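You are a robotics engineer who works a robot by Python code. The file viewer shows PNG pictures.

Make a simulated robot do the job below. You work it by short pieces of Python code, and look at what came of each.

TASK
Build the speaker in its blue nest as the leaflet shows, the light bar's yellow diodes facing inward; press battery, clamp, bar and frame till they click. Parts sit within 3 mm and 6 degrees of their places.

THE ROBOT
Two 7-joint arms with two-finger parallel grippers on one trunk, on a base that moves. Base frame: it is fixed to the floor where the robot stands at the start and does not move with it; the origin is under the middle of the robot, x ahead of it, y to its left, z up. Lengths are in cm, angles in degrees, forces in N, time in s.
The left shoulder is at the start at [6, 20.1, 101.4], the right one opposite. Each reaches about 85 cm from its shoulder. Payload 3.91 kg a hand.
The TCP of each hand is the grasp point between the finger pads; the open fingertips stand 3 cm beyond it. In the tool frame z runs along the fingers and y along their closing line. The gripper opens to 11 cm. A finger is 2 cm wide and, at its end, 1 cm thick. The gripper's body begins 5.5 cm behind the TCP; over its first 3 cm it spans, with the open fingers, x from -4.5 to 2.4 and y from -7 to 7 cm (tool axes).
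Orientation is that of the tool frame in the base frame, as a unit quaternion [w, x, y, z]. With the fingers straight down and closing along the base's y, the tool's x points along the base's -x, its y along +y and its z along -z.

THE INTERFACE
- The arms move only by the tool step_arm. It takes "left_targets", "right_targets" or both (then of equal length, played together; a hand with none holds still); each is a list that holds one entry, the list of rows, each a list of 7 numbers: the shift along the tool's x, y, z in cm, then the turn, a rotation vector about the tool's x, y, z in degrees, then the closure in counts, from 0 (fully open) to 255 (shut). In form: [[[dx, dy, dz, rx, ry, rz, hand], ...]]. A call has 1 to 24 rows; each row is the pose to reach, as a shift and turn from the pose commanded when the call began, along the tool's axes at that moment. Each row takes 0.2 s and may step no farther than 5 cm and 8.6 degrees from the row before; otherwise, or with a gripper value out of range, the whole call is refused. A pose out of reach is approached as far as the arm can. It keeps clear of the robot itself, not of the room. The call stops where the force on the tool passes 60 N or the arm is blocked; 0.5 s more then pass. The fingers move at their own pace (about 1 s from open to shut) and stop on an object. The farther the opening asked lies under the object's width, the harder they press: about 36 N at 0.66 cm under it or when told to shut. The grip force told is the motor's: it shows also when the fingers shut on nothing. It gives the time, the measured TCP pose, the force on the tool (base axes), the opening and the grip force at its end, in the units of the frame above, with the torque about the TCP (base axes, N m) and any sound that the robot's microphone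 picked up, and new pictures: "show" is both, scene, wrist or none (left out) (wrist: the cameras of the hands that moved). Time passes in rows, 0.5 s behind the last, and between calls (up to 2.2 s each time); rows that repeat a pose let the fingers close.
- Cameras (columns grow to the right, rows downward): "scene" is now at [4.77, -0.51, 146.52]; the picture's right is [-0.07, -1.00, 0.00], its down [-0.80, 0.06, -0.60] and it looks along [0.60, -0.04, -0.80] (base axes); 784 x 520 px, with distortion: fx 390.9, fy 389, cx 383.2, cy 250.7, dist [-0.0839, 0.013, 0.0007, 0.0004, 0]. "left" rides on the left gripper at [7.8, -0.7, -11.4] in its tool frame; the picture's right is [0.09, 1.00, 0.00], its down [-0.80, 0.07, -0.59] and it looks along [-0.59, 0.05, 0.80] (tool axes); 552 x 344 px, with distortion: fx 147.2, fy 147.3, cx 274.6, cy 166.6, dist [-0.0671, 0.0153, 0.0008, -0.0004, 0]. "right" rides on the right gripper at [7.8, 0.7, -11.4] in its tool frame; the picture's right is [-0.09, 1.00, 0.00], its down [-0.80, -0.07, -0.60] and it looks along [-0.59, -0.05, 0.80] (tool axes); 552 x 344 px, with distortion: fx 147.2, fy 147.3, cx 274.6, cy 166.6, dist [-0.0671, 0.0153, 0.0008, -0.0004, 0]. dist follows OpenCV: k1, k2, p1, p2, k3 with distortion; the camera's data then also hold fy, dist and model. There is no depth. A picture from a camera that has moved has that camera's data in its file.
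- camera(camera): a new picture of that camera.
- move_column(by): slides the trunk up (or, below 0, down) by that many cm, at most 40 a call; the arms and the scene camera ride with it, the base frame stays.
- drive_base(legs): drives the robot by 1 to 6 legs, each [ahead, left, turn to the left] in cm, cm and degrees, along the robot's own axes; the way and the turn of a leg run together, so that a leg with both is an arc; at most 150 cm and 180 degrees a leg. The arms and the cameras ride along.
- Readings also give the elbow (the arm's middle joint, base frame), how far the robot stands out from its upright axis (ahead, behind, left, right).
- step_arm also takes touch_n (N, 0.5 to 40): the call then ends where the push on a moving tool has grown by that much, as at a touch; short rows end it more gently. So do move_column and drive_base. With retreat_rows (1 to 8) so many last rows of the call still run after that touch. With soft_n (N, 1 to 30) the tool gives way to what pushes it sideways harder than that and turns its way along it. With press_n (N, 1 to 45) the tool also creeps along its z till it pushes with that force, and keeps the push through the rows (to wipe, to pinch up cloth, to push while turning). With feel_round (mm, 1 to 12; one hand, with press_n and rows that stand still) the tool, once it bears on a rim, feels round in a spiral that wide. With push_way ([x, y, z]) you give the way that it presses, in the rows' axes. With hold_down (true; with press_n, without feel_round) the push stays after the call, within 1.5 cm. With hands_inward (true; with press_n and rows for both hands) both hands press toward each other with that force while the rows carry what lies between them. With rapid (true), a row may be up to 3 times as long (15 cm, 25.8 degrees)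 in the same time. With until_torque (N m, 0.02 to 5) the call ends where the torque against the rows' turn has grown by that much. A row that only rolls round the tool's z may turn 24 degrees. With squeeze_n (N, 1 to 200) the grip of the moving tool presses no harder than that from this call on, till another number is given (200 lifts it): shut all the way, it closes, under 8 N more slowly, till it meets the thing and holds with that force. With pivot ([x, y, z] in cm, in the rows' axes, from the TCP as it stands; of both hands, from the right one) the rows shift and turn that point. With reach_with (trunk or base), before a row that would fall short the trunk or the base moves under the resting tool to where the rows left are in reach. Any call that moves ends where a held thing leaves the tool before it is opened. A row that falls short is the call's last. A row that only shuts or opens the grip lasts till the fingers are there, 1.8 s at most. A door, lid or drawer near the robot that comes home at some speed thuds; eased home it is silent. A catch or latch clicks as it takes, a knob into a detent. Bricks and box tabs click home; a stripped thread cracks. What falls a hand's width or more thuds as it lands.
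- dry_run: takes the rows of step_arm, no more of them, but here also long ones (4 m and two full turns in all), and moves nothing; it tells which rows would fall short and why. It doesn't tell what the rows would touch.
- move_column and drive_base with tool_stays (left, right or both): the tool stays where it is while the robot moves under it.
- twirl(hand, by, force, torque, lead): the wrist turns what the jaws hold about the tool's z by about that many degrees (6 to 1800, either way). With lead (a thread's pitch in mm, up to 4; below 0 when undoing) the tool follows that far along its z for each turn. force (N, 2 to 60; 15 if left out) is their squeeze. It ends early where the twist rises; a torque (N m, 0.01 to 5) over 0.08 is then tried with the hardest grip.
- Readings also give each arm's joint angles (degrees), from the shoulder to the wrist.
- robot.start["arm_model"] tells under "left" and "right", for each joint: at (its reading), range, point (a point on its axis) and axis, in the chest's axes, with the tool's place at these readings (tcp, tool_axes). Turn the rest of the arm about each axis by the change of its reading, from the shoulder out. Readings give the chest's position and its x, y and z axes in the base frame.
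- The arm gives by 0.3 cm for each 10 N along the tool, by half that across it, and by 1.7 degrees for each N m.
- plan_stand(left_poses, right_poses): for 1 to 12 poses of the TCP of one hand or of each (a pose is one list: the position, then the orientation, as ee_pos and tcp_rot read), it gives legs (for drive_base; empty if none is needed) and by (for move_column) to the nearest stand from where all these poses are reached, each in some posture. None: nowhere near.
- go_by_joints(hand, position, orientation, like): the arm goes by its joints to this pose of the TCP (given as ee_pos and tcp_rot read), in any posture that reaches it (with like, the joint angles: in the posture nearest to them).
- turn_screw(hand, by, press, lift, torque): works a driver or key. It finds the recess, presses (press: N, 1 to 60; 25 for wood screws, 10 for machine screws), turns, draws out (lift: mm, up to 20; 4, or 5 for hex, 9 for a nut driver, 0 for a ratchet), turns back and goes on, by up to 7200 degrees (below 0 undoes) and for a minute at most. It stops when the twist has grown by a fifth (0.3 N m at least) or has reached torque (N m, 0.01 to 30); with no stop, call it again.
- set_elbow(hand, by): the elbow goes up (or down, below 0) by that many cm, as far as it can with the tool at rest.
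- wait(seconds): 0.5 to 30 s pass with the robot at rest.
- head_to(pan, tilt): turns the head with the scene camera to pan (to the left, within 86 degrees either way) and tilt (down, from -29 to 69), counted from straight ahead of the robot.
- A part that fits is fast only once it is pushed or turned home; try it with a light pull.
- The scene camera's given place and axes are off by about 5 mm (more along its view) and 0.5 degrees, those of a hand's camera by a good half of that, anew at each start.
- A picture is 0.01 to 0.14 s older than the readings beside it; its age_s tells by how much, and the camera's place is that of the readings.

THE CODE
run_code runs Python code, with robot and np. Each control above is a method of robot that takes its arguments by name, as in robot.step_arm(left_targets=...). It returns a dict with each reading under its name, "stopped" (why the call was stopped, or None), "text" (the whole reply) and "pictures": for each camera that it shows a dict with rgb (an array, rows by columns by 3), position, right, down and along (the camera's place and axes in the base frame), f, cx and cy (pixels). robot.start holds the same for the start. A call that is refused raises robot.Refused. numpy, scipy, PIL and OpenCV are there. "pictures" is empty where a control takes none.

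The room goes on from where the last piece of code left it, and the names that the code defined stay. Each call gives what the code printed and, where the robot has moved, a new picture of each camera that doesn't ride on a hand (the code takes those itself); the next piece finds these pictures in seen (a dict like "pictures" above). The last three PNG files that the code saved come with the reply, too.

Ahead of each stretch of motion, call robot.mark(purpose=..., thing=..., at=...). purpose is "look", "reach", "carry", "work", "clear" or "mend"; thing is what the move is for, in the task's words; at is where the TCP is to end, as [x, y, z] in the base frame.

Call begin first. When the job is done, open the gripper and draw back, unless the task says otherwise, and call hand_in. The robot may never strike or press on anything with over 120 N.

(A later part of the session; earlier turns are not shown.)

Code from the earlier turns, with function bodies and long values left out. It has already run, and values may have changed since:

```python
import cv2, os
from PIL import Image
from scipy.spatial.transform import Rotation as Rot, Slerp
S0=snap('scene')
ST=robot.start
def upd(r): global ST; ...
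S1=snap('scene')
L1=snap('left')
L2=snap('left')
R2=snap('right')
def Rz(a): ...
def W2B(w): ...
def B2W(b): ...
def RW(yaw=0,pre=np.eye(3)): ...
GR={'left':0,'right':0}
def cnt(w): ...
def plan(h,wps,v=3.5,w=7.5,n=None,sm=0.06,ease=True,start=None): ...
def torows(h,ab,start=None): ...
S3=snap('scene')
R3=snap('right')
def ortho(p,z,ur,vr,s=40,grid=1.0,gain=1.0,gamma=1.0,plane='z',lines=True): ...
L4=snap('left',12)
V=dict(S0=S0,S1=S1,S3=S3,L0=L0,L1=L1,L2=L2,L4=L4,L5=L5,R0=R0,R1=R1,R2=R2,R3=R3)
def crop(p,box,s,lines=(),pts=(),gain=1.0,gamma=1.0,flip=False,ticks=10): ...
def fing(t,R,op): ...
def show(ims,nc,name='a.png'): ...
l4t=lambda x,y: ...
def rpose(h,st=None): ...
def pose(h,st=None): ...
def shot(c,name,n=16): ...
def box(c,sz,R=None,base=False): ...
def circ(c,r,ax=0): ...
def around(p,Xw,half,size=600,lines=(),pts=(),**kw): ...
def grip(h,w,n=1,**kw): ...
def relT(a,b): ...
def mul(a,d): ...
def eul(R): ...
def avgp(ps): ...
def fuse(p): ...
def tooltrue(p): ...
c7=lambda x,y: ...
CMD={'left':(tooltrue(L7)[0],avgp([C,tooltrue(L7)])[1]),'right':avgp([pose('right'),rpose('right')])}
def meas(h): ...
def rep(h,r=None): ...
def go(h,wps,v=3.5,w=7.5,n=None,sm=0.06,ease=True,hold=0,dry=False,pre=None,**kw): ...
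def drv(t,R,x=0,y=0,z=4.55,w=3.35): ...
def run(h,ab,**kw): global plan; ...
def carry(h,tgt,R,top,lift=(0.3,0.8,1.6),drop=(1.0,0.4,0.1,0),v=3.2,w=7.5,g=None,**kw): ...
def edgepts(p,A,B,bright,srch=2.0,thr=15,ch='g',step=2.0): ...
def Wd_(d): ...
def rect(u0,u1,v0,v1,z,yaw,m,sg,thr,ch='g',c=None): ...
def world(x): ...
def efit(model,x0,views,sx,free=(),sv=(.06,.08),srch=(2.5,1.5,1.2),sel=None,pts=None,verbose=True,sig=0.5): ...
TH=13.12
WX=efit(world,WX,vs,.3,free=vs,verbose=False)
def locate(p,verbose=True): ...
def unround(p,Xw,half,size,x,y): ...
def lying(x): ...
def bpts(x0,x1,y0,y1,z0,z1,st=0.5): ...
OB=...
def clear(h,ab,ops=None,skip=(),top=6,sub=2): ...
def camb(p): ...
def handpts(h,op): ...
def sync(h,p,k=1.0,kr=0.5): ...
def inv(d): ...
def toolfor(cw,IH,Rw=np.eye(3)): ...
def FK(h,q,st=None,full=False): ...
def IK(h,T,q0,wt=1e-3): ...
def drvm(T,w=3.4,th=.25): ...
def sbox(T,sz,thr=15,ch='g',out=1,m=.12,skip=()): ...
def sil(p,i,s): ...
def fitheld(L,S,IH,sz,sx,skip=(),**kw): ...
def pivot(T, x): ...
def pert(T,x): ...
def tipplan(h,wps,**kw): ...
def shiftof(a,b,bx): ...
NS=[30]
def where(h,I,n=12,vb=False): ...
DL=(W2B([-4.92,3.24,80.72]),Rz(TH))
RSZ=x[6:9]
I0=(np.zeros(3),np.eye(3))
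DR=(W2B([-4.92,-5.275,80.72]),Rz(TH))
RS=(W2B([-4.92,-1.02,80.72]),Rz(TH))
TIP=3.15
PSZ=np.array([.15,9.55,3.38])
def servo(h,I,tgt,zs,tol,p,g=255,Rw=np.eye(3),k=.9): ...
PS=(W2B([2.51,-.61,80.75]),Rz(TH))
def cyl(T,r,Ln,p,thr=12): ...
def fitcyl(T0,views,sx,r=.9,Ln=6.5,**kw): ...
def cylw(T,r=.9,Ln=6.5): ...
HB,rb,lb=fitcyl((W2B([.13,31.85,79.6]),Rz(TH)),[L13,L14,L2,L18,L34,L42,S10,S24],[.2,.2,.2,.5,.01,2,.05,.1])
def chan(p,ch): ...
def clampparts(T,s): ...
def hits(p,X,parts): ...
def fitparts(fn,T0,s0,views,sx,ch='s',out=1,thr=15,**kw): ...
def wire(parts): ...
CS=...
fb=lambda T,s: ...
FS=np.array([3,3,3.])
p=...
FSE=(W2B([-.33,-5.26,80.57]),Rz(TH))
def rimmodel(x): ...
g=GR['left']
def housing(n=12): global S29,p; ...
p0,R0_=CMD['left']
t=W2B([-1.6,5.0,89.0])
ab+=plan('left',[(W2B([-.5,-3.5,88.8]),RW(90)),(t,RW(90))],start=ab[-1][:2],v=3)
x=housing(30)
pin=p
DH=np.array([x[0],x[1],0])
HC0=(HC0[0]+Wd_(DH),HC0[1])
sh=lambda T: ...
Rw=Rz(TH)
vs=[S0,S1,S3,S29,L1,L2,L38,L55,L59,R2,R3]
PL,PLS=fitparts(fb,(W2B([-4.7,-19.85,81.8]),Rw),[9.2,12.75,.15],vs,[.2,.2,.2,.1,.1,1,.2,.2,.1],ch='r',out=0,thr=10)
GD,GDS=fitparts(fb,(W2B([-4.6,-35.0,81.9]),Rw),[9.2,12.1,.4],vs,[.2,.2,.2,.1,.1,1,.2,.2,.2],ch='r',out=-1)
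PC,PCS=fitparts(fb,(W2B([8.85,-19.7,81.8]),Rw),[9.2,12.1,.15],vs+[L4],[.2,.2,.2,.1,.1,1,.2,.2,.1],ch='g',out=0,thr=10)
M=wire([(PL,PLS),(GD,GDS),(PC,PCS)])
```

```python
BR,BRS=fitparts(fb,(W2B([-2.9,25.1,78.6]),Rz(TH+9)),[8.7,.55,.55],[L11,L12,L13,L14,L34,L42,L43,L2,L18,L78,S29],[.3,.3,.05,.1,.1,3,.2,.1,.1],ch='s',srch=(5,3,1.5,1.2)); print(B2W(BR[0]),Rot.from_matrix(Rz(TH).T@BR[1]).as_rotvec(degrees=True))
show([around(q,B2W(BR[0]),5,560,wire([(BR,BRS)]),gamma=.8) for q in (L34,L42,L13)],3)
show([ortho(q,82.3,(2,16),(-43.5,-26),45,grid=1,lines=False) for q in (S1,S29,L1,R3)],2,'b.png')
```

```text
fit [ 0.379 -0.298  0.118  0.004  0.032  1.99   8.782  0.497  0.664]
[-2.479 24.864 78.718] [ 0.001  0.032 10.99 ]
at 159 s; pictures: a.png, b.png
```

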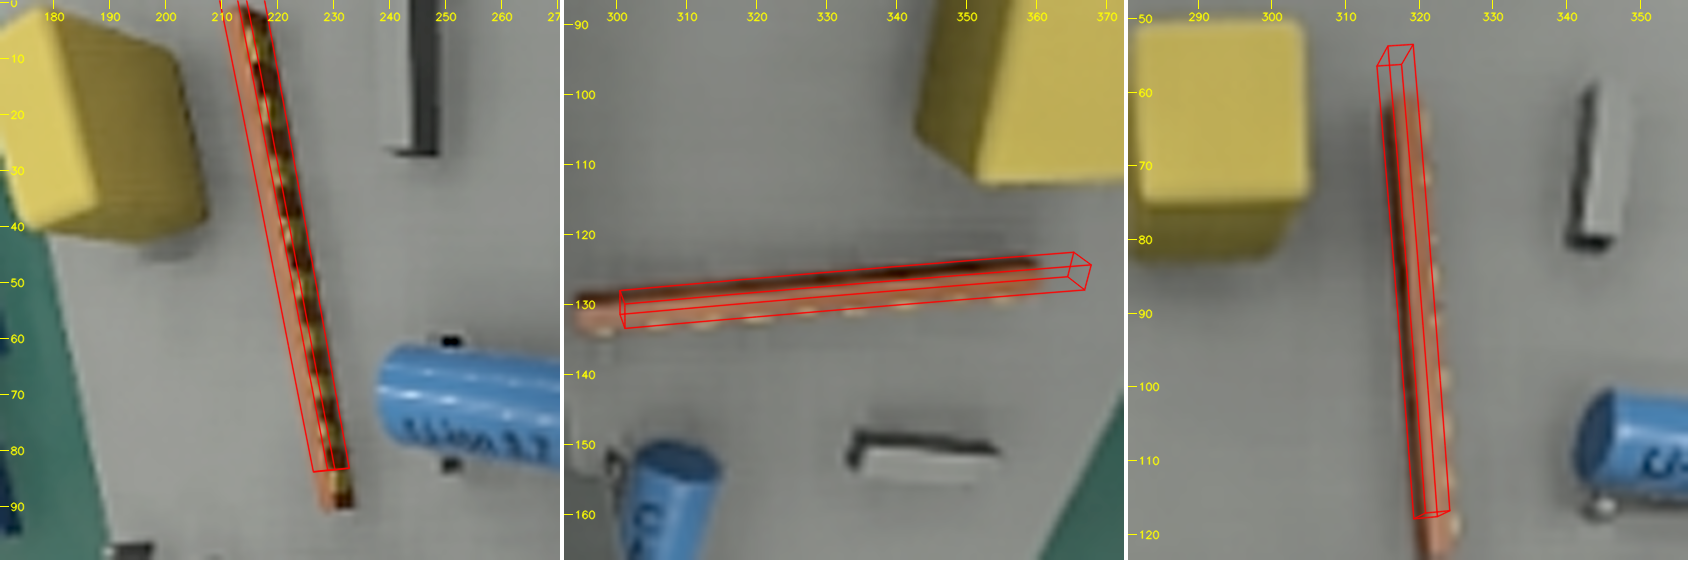

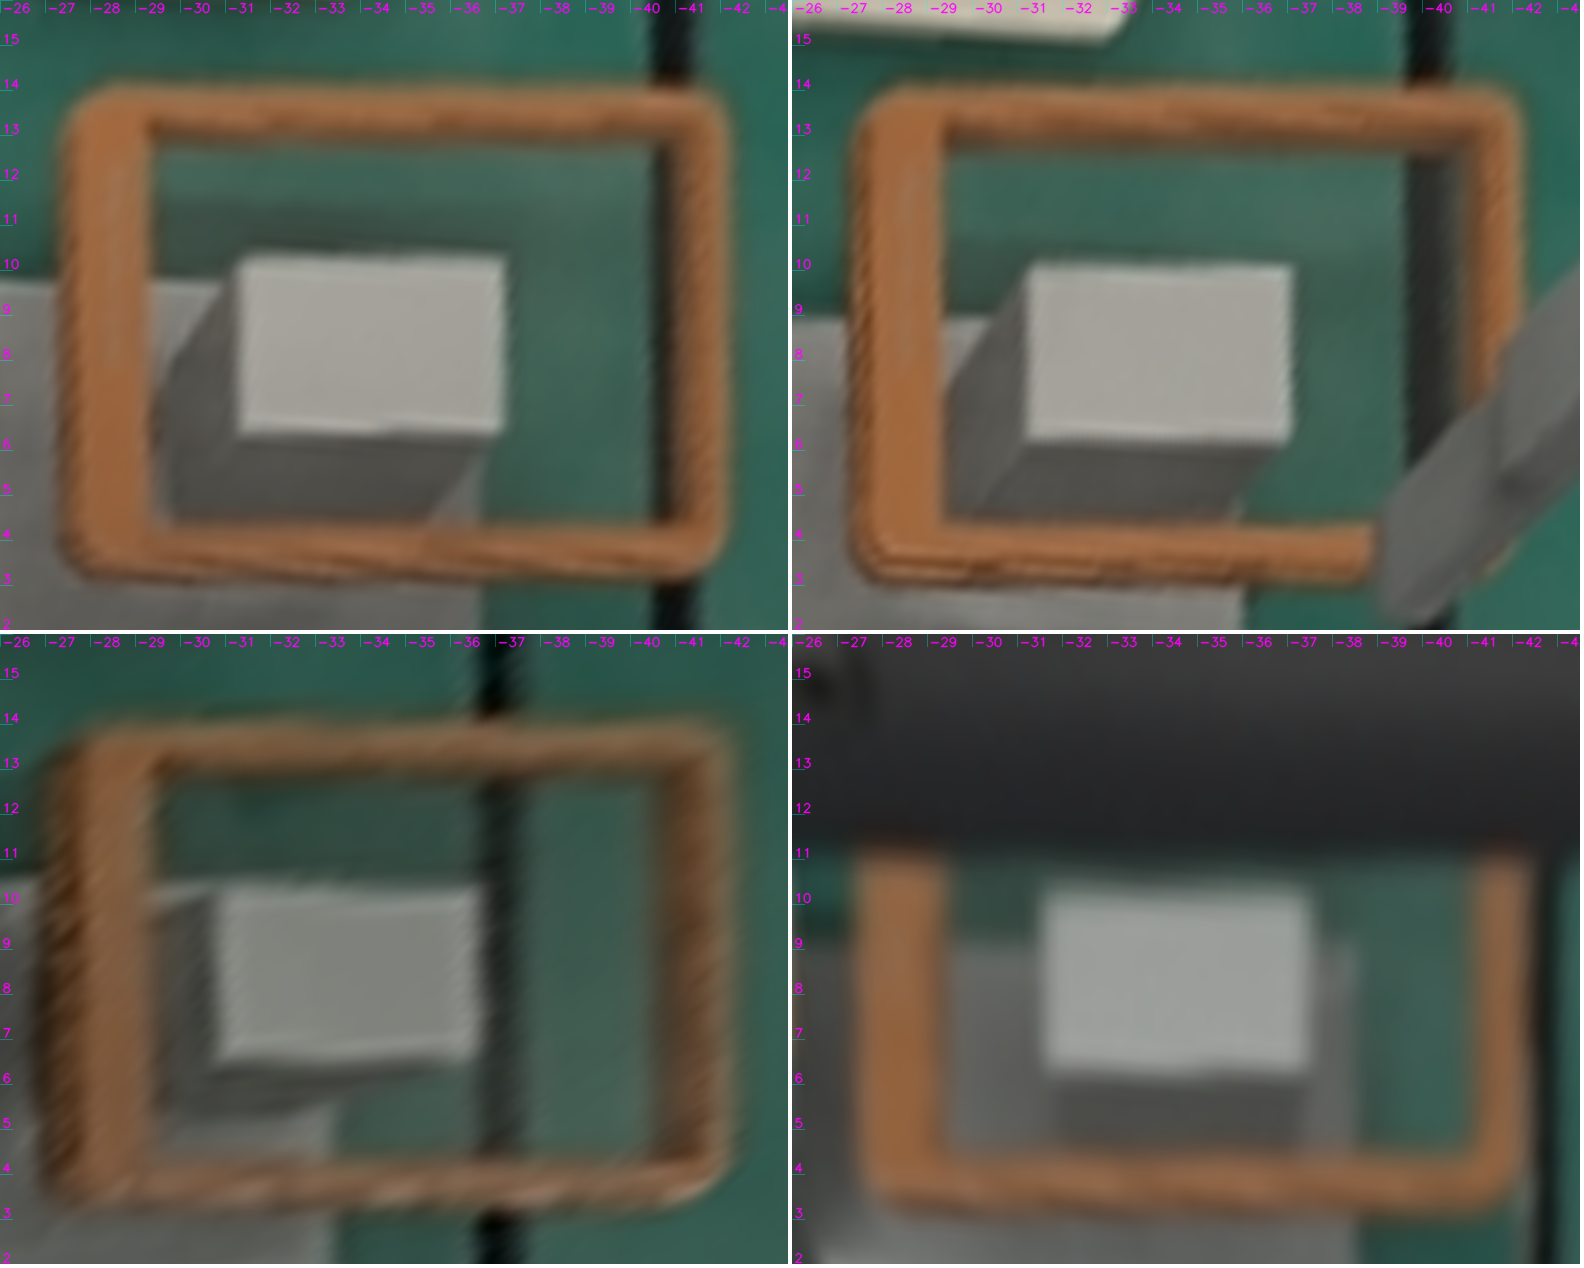

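```python
BR=pert(BR,[.85,0,-.07,0,0,0])
BR,BRS=fitparts(fb,BR,[8.7,.5,.6],[L11,L12,L13,L14,L34,L42,L43,L2,L18,L78,S29],[.3,.3,.03,.1,.1,3,.2,.1,.1],ch='s'); yb=Rot.from_matrix(Rz(TH).T@BR[1]).as_rotvec(degrees=True)[2]; print(B2W(BR[0]),yb)
sync('left',pin,.9,.3); OB.pop('bar',None)
Rg=RW(90+yb); tipg=W2B([*B2W(BR[0])[:2],78.5])
ab=tipplan('left',[(W2B([-1.6,11,85.8]),RW(95),cnt(6.5)),(tipg+[0,0,4],Rg,cnt(9.6)),(tipg+[0,0,1.5],Rg)],v=3.2)
clear('left',ab)
robot.mark(purpose='reach',thing='light bar',at=(tipg-Rg[:,2]*TIP).tolist())
run('left',ab)
p,D=where('left',I0,vb=True)
BR2,_=fitparts(fb,BR,BRS,[p],[.1,.1,.01,.1,.1,1,.005,.005,.005],ch='s')
show([around(q,B2W(BR[0]),5.5,700,wire([(BR,BRS)]),gamma=.8) for q in (p,L11)],2)
```

```text
fit [0.06  0.    0.07  0.005 0.035 0.009 8.725 0.501 0.661]
[-1.586 25.038 78.717] 10.999004150278225
clear 9 [(1.72, 8, 'f+', 'tray'), (1.72, 8, 'f-', 'tray'), (1.95, 1, 'f+', 'rimL'), (1.96, 1, 'f+', 'rimF'), (1.96, 1, 'f-', 'rimL'), (2.03, 8, 'f+', 'table')]
left t 161.2 W [-1.56 24.92 83.08] [100.9   0.1   0.2] cmd [-1.59 25.04 83.15] F [ 0.7  0.4 -0.2] T [-0.03 -0.01 -0.01] open 9.67 gf 0.0 stop  []
L86 8:52/-0.03 9:87/0.01 10:90/0.02 [-0.08  0.03  0.03]
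 tool [-1.631 24.947 83.116] [100.82   0.14   0.18]
L86 part at [-1.631 24.947 83.116] [-138.67  114.68    0.35]
fit [0.004 0.004 0.    0.001 0.    0.041 8.725 0.5   0.661]
at 161 s; pictures: scene, a.png
```

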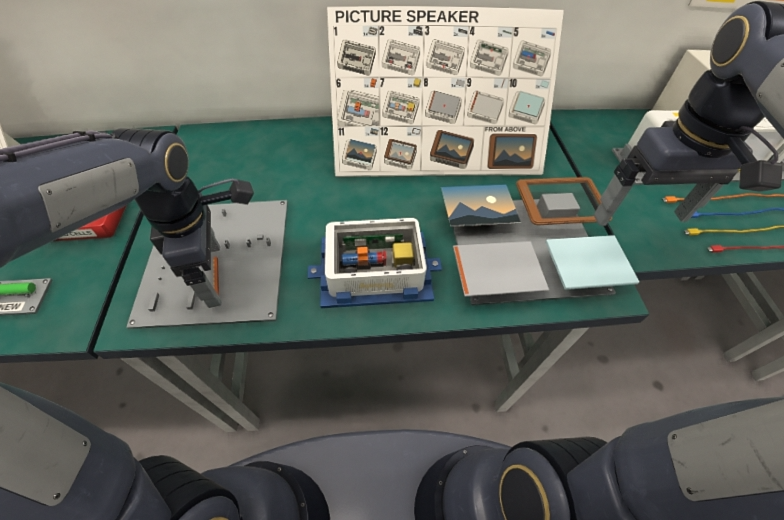

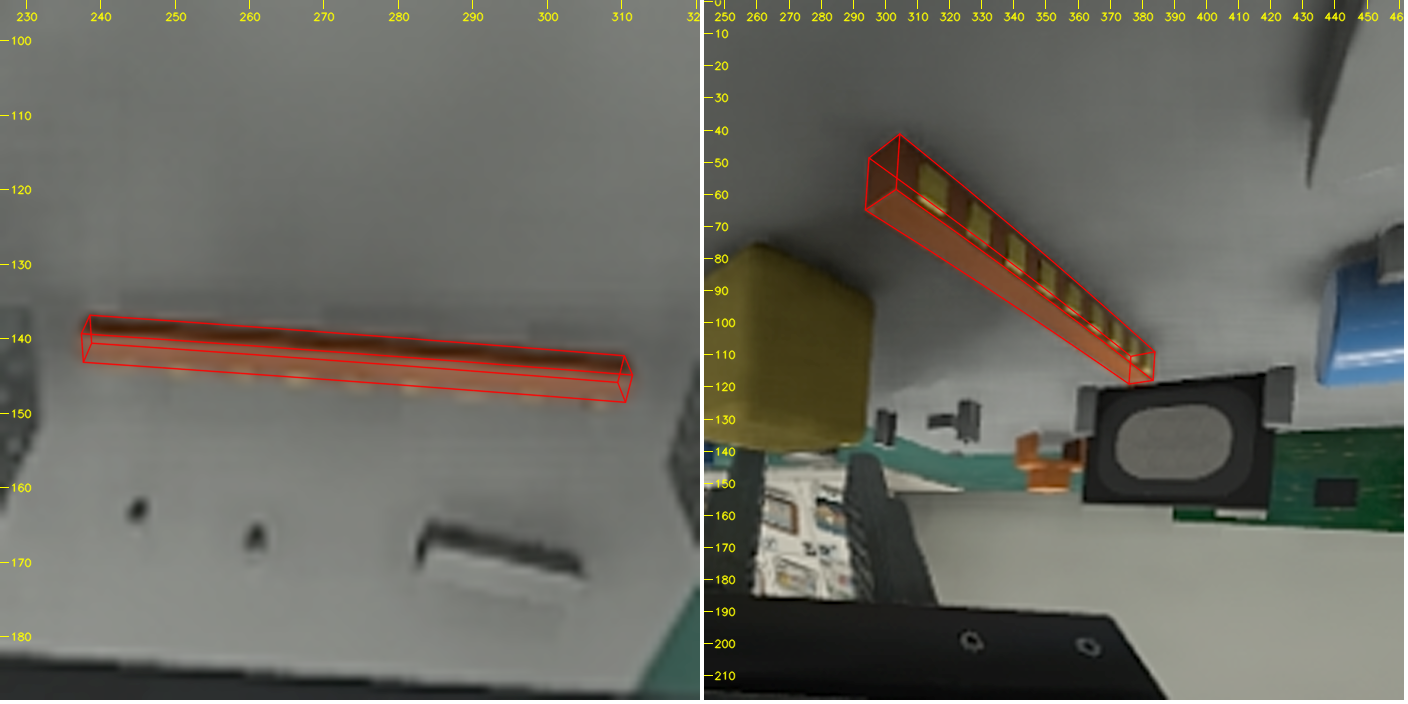

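```python
BR=(W2B([-1.585,25.04,78.69]),Rz(TH+11.02)); BRS=np.array([8.7,.48,.66]); sync('left',p,.8,.3)
Rg=RW(101.02); tipg=W2B([-1.585,25.04,78.63])
run('left',tipplan('left',[(tipg,Rg)],v=.55))
p,D=where('left',I0); rel=relT(tooltrue(p),BR); dep=TIP-rel[0][2]+.33; print(rel[0],dep)
p0,R0_=CMD['left']; dz=float(np.clip(.4-dep,-.15,.2)) if abs(dep-.4)>.06 else 0
run('left',[(p0+R0_@[0,rel[0][1]*.5,dz],R0_,GR['left'])]+[(p0+R0_@[0,rel[0][1]*.5,dz],R0_,255)]*3)
p,D=where('left',I0); IHb=relT(tooltrue(p),BR); print(IHb); pg=p
if ST['left_opening']>8.4 and ST['left_grasp_force']>30 and TIP-IHb[0][2]+.33>.3:
    robot.mark(purpose='carry',thing='light bar',at=W2B([-.8,5.1,87.2]).tolist())
    sync('left',p,.5,.3); p0,R0_=CMD['left']
    run('left',[(p0+[0,0,d],R0_,255) for d in (.3,1.0)])
    p,D=where('left',IHb); sh_=shiftof(pg,p,(240,140,310,156)); print(sh_)
    show([around(q,B2W(D[0]),5.5,900,wire([(D,BRS)]),gamma=.8)[300:600] for q in (p,)],1)
```

```text
left t 162.5 W [-1.45 25.03 81.83] [100.9   0.1   0.2] cmd [-1.58 25.04 81.78] F [-0.   0.7  0.1] T [0.   0.02 0.02] open 9.67 gf 0.0 stop  []
L87 part at [-1.472 25.056 81.845] [-138.63  114.72    0.35]
[0.006 0.109 3.155] 0.32483278817657574
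left t 164.0 W [-1.59 24.98 81.68] [101.2   0.    0.1] cmd [-1.64 25.03 81.7 ] F [ 0.3 -1.   0.2] T [-0.01  0.01 -0.02] open 8.71 gf 35.5 stop  []
L88 part at [-1.552 24.956 81.687] [-139.11  114.23    0.04]
(array([-0.088,  0.015,  2.997]), array([[ 0.003, -1.   , -0.   ],
       [-1.   , -0.003,  0.   ],
       [-0.   ,  0.   , -1.   ]]))
left t 164.9 W [-1.73 24.97 82.67] [101.2   0.1  -0. ] cmd [-1.6  24.99 82.7 ] F [ 0.1 -0.6  0.8] T [-0.06  0.01  0.01] open 8.71 gf 36.2 stop  []
L89 part at [-1.755 25.131 79.704] [-0.05  0.03 11.01]
(array([0., 0.]), 0.9722253680229187)
at 165 s; pictures: scene, a.png
```

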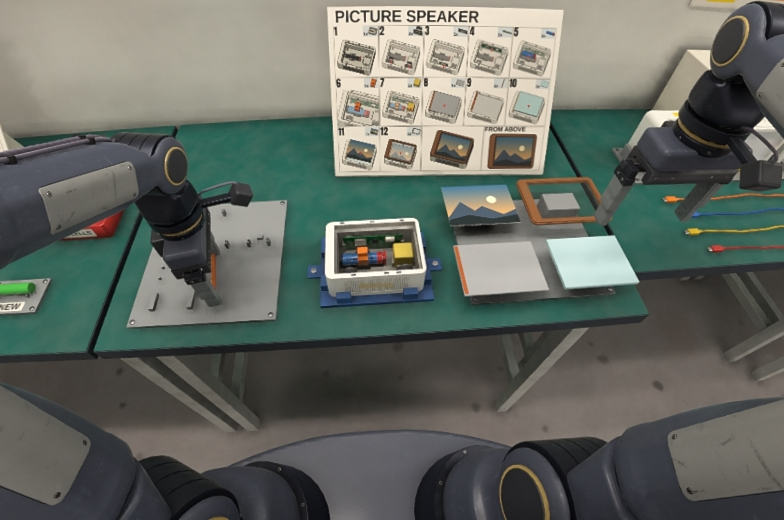

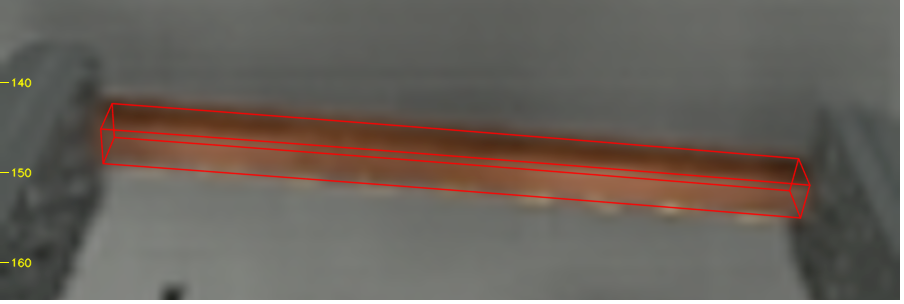

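```python
def run2(abl,abr,dry=False,**kw):
    n=max(len(abl),len(abr)); abl=abl+[abl[-1]]*(n-len(abl)); abr=abr+[abr[-1]]*(n-len(abr))
    a=dict(left_targets=[torows('left',abl,CMD['left'])],right_targets=[torows('right',abr,CMD['right'])])
    if dry: print(robot.dry_run(**a)['text']); return
    r=upd(robot.step_arm(**a,**kw))
    for h,ab in(('left',abl),('right',abr)):
        GR[h]=round(ab[-1][2]); CMD[h]=ab[-1][:2] if not r['stopped'] else meas(h); rep(h)
    return r
abl=plan('left',[(W2B([0,24,85.5]),RW(70)),(W2B([3,22,86]),RW(0))])
OB['sheets']=[-9.6,14.5,-43,-13,70,82.5]
Rg=RW(90); tipg=W2B([-4.72,-19.6,81.6])
abr=tipplan('right',[(tipg+[0,0,5],RW(86),cnt(10.1)),(tipg+[0,0,1.6],Rg)],n=len(abl))
run2(abl,abr,dry=True); clear('right',abr)
robot.mark(purpose='reach',thing='grey back plate',at=(tipg-Rg[:,2]*TIP).tolist())
run2(abl,abr)
pr,D=where('right',I0,30,vb=True); pl,D=where('left',IHb,20,vb=True); shot('scene','S31'); locate(S31)
M=wire([(PL,PLS),(GD,GDS),(PC,PCS)])+fing(*tooltrue(pr),ST['right_opening'])
show([crop(pr,(100,0,450,200),4.5,M,gamma=.8)],1)
show([crop(pl,(0,0,260,185),6,M,gamma=.8)[::-1,::-1]],1,'b.png')
```

```text
every row is in reach
clear 15 [(0.75, 14, 'f-', 'sheets'), (0.77, 14, 'f+', 'sheets'), (5.23, 14, 'f+', 'table'), (5.23, 14, 'f-', 'table')]
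left t 168.8 W [ 2.96 22.01 86.09] [-0.1  0.1 -0. ] cmd [ 3. 22. 86.] F [-0.  -0.1  0.3] T [ 0.05 -0.02  0.  ] open 8.71 gf 35.8 stop  []
right t 168.8 W [ -4.88 -19.44  86.49] [90.1  0.  -0. ] cmd [ -4.72 -19.6   86.35] F [ 0.6 -1.6  0. ] T [-0.03  0.02 -0.02] open 9.95 gf 0.1 stop  []
 tool [ -4.877 -19.436  86.494] [90.12  0.03 -0.04]
R90 part at [ -4.877 -19.436  86.494] [ 127.38 -127.11    0.01]
L91 0:13/-0.21 1:61/0.01 3:62/0.16 4:5/-0.56 5:60/0.02 7:55/0.12 8:112/-0.04 10:70/-0.03 11:84/-0.02 [-0.05 -0.02  0.03]
 tool [ 2.892 21.985 86.109] [-0.16  0.17 -0.02]
L91 part at [ 2.971 21.999 83.111] [ -0.18   0.13 -90.36]
S31 0:43/0.17 1:39/0.19 2:23/0.06 3:23/-0.15 4:43/0.08 5:38/0.04 6:22/0.18 7:22/0.01 8:73/0.00 9:16/0.05 10:58/0.05 11:62/0.01 [-0.03 -0.01 -0.01]
at 169 s; pictures: scene, a.png, b.png
```

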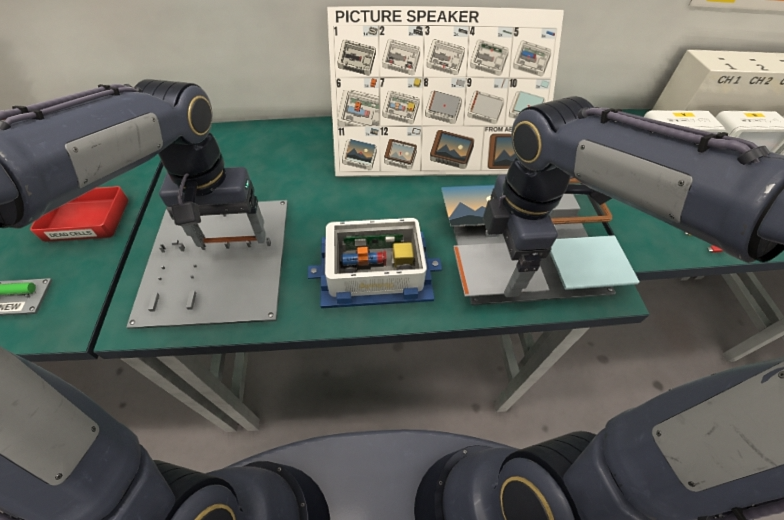

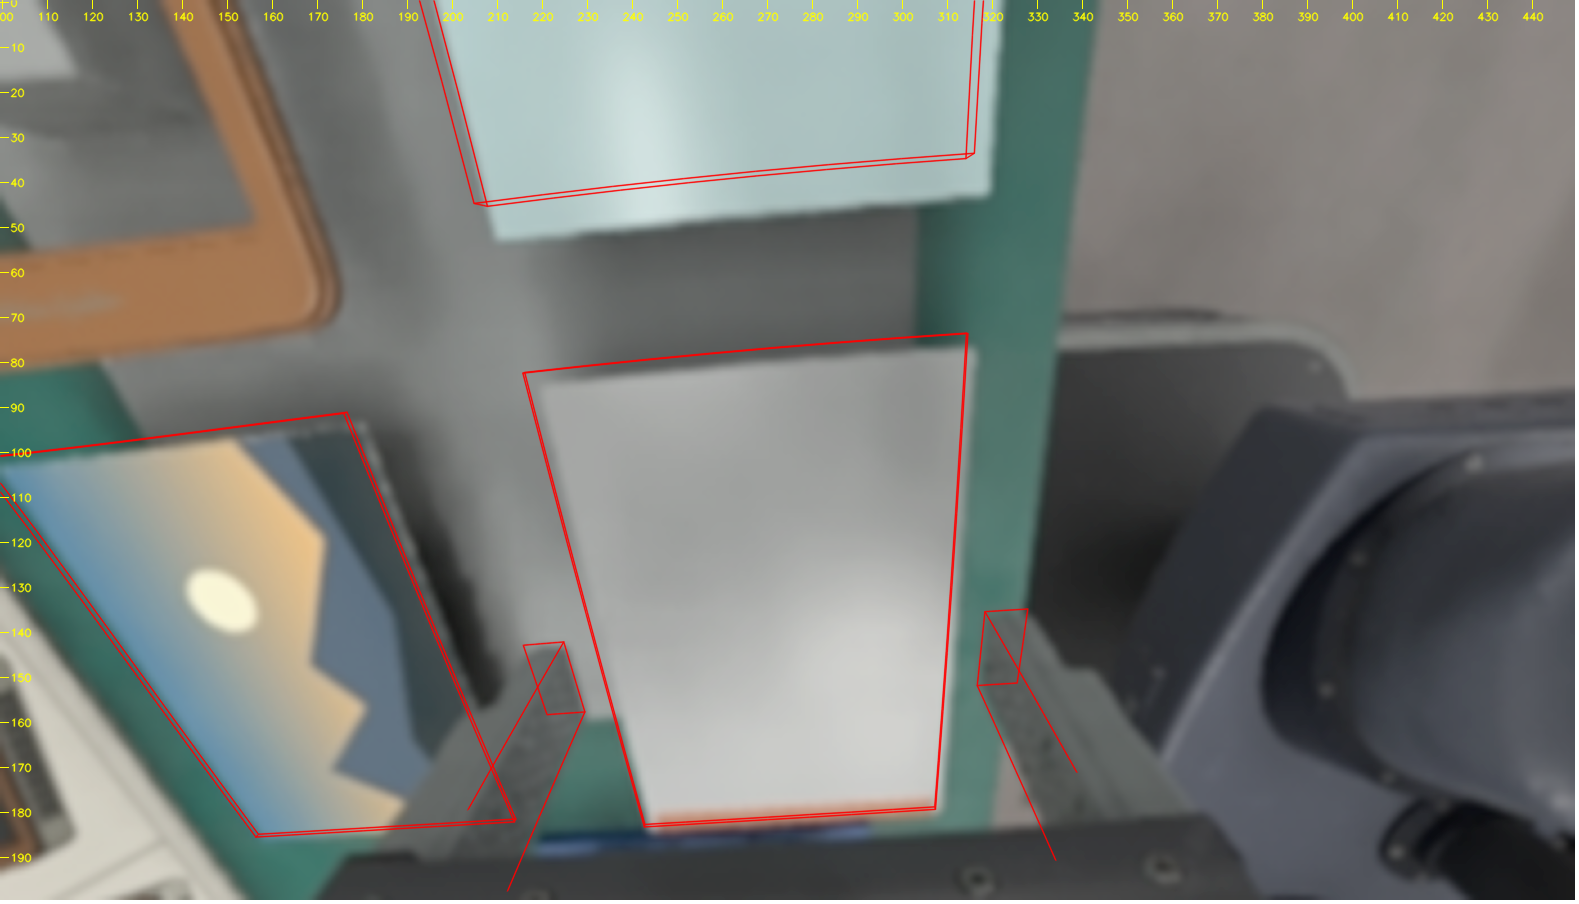

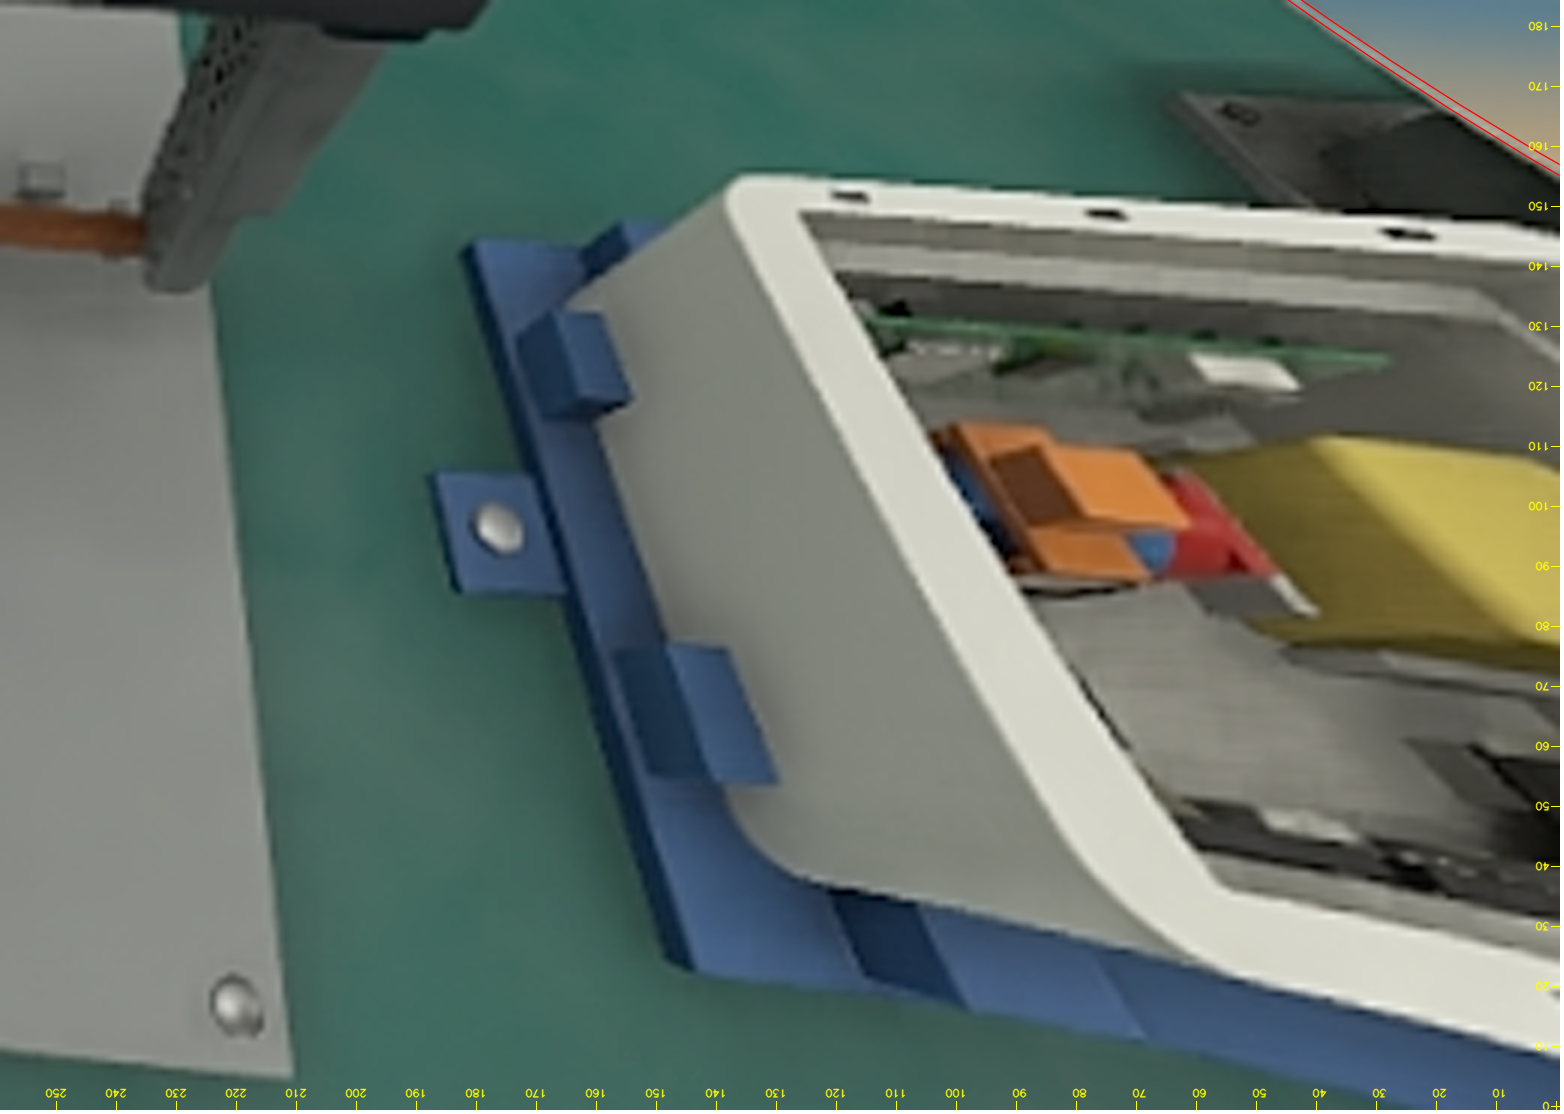

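```python
import inspect
shot('scene','S40')
Image.fromarray(cv2.resize(S40['rgb'],None,fx=2,fy=2,interpolation=cv2.INTER_CUBIC)).save('a.png')
Image.fromarray(cv2.resize(pr['rgb'],None,fx=3,fy=3,interpolation=cv2.INTER_CUBIC)).save('b.png')
Image.fromarray(cv2.resize(pl['rgb'],None,fx=3,fy=3,interpolation=cv2.INTER_CUBIC)).save('c.png')
print(list(V.keys()))
```

```text
['S0', 'S1', 'S3', 'L0', 'L1', 'L2', 'L4', 'L5', 'R0', 'R1', 'R2', 'R3', 'L6', 'S6', 'L7', 'S7', 'L8', 'S8', 'L9', 'S9', 'L10', 'S10', 'R10', 'L11', 'S11', 'L12', 'S12', 'L13', 'S13', 'L14', 'S14', 'L15', 'S15', 'L16', 'S16', 'L17', 'S17', 'L18', 'S18', 'L19', 'L20', 'L21', 'S21', 'L31', 'L32', 'S22', 'L33', 'L34', 'S23', 'L35', 'L36', 'L37', 'L38', 'L39', 'L40', 'L41', 'L42', 'L43', 'L44', 'L45', 'L46', 'L47', 'L48', 'L49', 'L50', 'L51', 'L52', 'L53', 'L54', 'L55', 'L56', 'L57', 'L58', 'L59', 'S24', 'L60', 'S25', 'L61', 'L62', 'L63', 'L64', 'S26', 'L65', 'L66', 'L67', 'L68', 'L69', 'S27', 'L70', 'L71', 'S28', 'L72', 'L73', 'L74', 'S29', 'L75', 'L76', 'L77', 'L78', 'S30', 'L79', 'L80', 'L81', 'L82', 'L83', 'L84', 'L85', 'L86', 'L87', 'L88', 'L89', 'R90', 'L91', 'S31', 'S40']
at 169 s; pictures: a.png, b.png, c.png
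```

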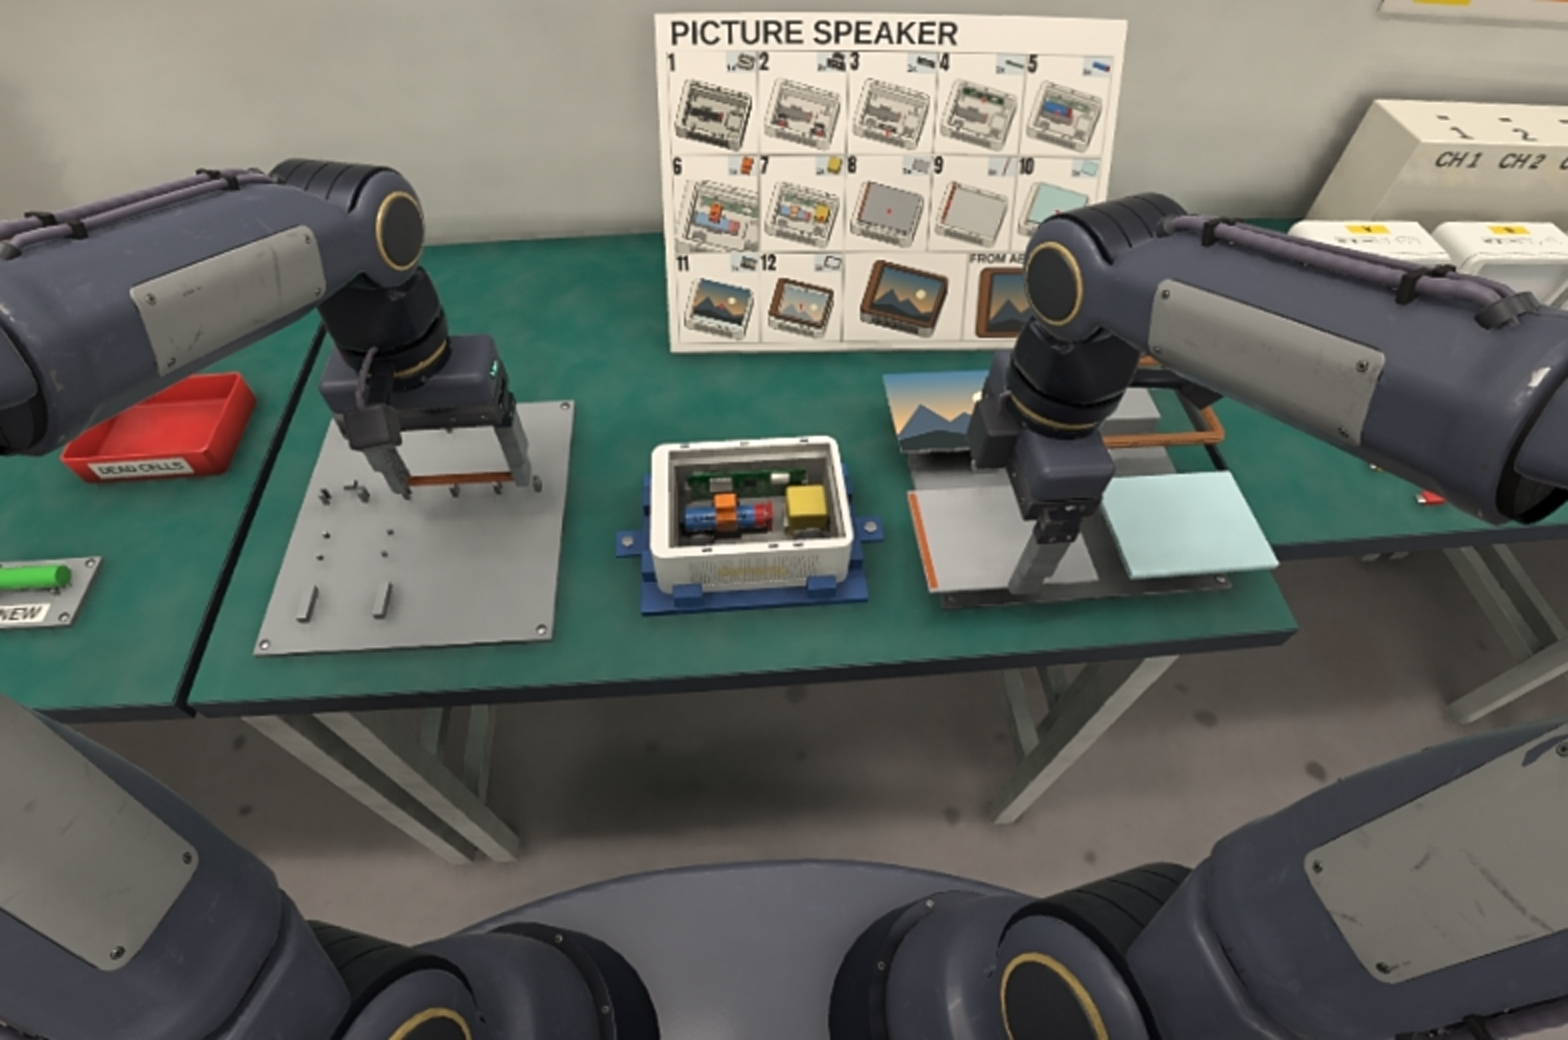

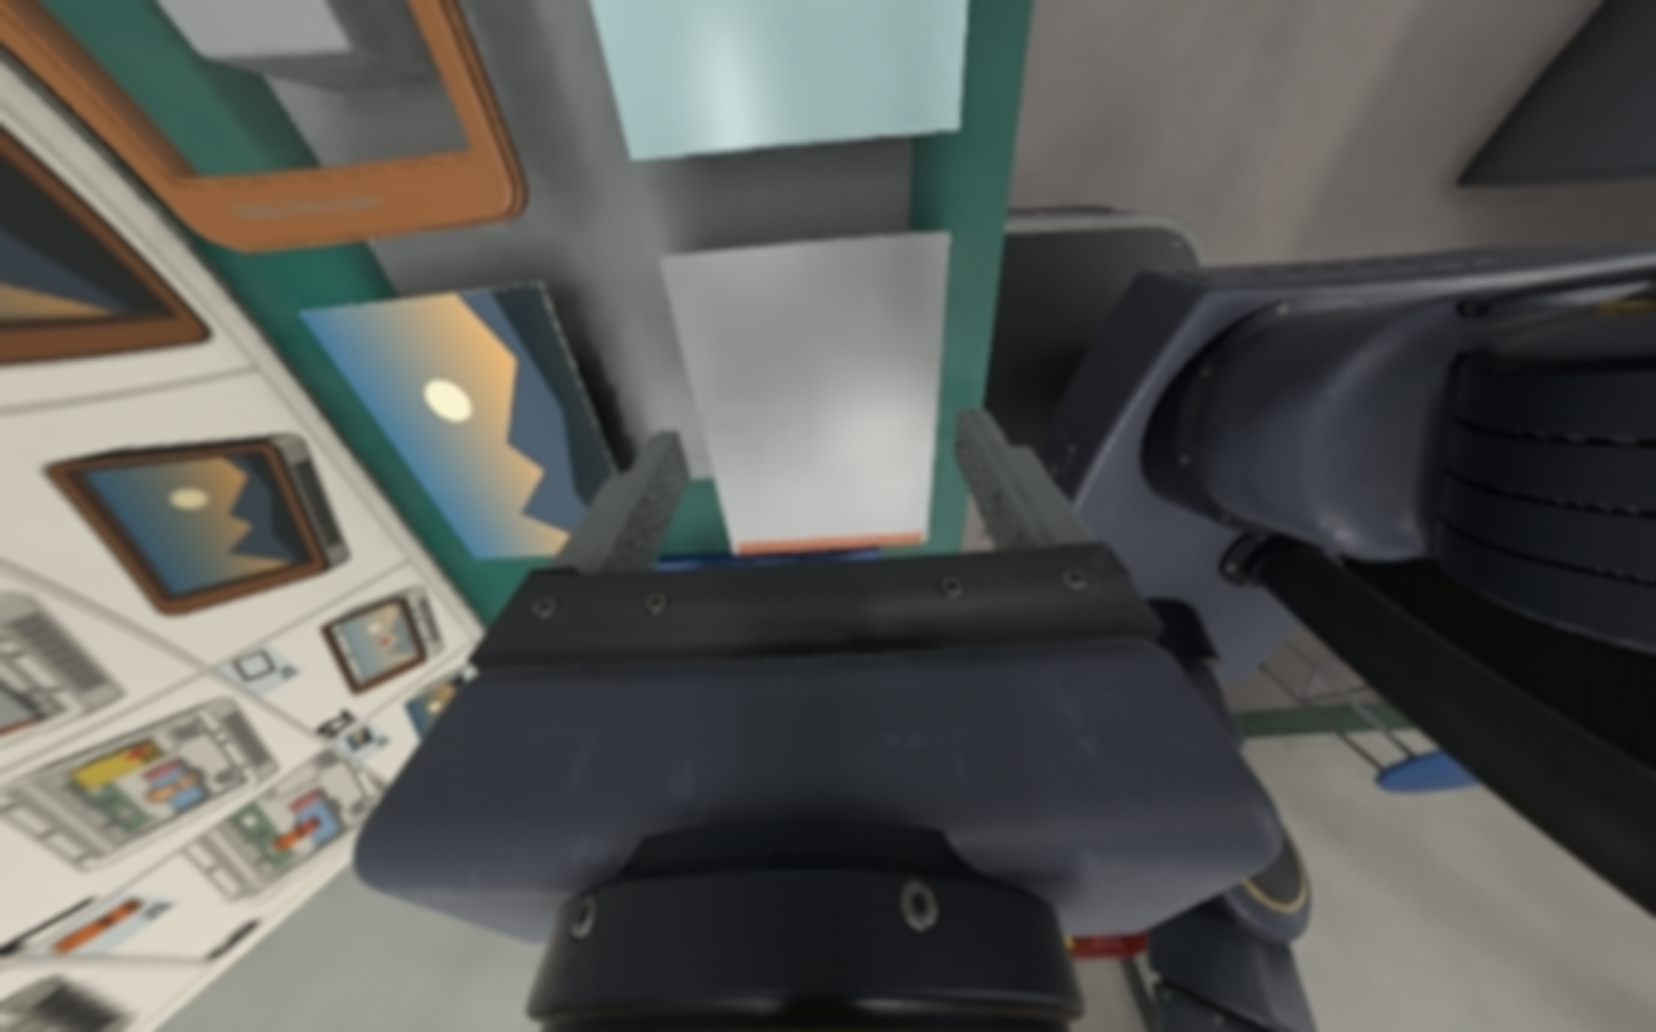

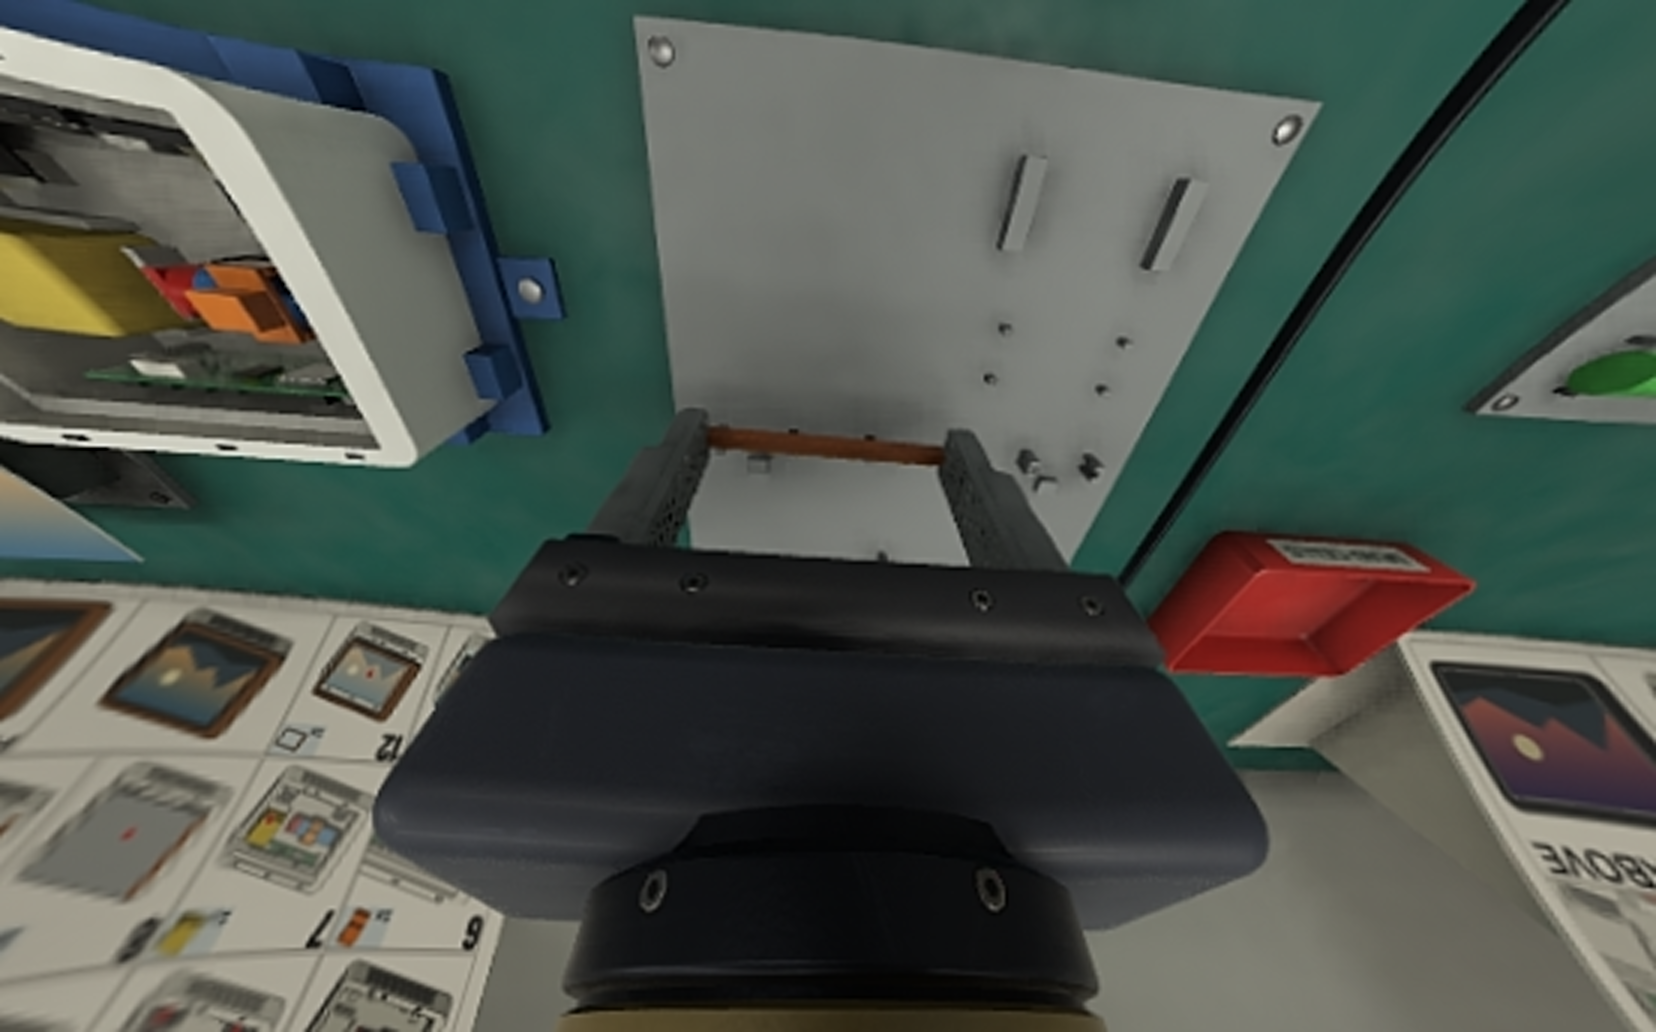

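```python
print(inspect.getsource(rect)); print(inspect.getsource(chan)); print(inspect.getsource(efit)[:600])
for n in ['S0','S1','S3','S30','S31']: print(n,B2W(V[n]['position']).round(1),V[n]['along'].round(2))
show([around(V['S30'],[2,-27,82],20,900),around(V['S30'],[-4.75,-19.58,82],9,900,lines=wire([(PL,[9.15,12.75,.1])]))],2)
show([ortho(pr,82.0,(-11,15),(-43,-11),28),ortho(V['S30'],82.0,(-11,15),(-43,-11),28)],2,'b.png')
```

```text
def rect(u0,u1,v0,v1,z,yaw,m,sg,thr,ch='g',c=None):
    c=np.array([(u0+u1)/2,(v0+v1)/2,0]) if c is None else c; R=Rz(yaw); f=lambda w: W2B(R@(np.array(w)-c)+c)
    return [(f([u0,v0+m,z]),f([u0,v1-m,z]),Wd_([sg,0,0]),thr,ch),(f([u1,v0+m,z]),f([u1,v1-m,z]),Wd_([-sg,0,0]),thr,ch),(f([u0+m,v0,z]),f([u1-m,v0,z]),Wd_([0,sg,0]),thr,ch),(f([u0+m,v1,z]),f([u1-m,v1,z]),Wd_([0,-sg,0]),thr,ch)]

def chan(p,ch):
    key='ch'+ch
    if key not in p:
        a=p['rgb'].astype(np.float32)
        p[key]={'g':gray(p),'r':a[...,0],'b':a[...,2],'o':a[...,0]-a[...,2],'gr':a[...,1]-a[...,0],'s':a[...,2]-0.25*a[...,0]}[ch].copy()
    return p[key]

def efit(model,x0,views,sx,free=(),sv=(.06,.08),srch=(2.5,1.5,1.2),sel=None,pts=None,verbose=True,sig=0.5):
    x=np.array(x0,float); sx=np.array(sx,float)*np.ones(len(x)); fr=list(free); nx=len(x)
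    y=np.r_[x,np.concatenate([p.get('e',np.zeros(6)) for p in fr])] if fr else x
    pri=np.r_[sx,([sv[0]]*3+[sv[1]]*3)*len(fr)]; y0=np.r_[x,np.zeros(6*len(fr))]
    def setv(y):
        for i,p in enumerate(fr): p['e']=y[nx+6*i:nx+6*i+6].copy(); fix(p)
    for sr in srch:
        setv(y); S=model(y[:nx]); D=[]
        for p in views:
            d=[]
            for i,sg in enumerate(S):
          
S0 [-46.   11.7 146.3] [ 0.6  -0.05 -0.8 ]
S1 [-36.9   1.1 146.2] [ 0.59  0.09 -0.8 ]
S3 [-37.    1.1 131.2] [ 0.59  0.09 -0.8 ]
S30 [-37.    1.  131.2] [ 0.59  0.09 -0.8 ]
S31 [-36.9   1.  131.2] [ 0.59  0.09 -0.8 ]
at 169 s; pictures: a.png, b.png
```

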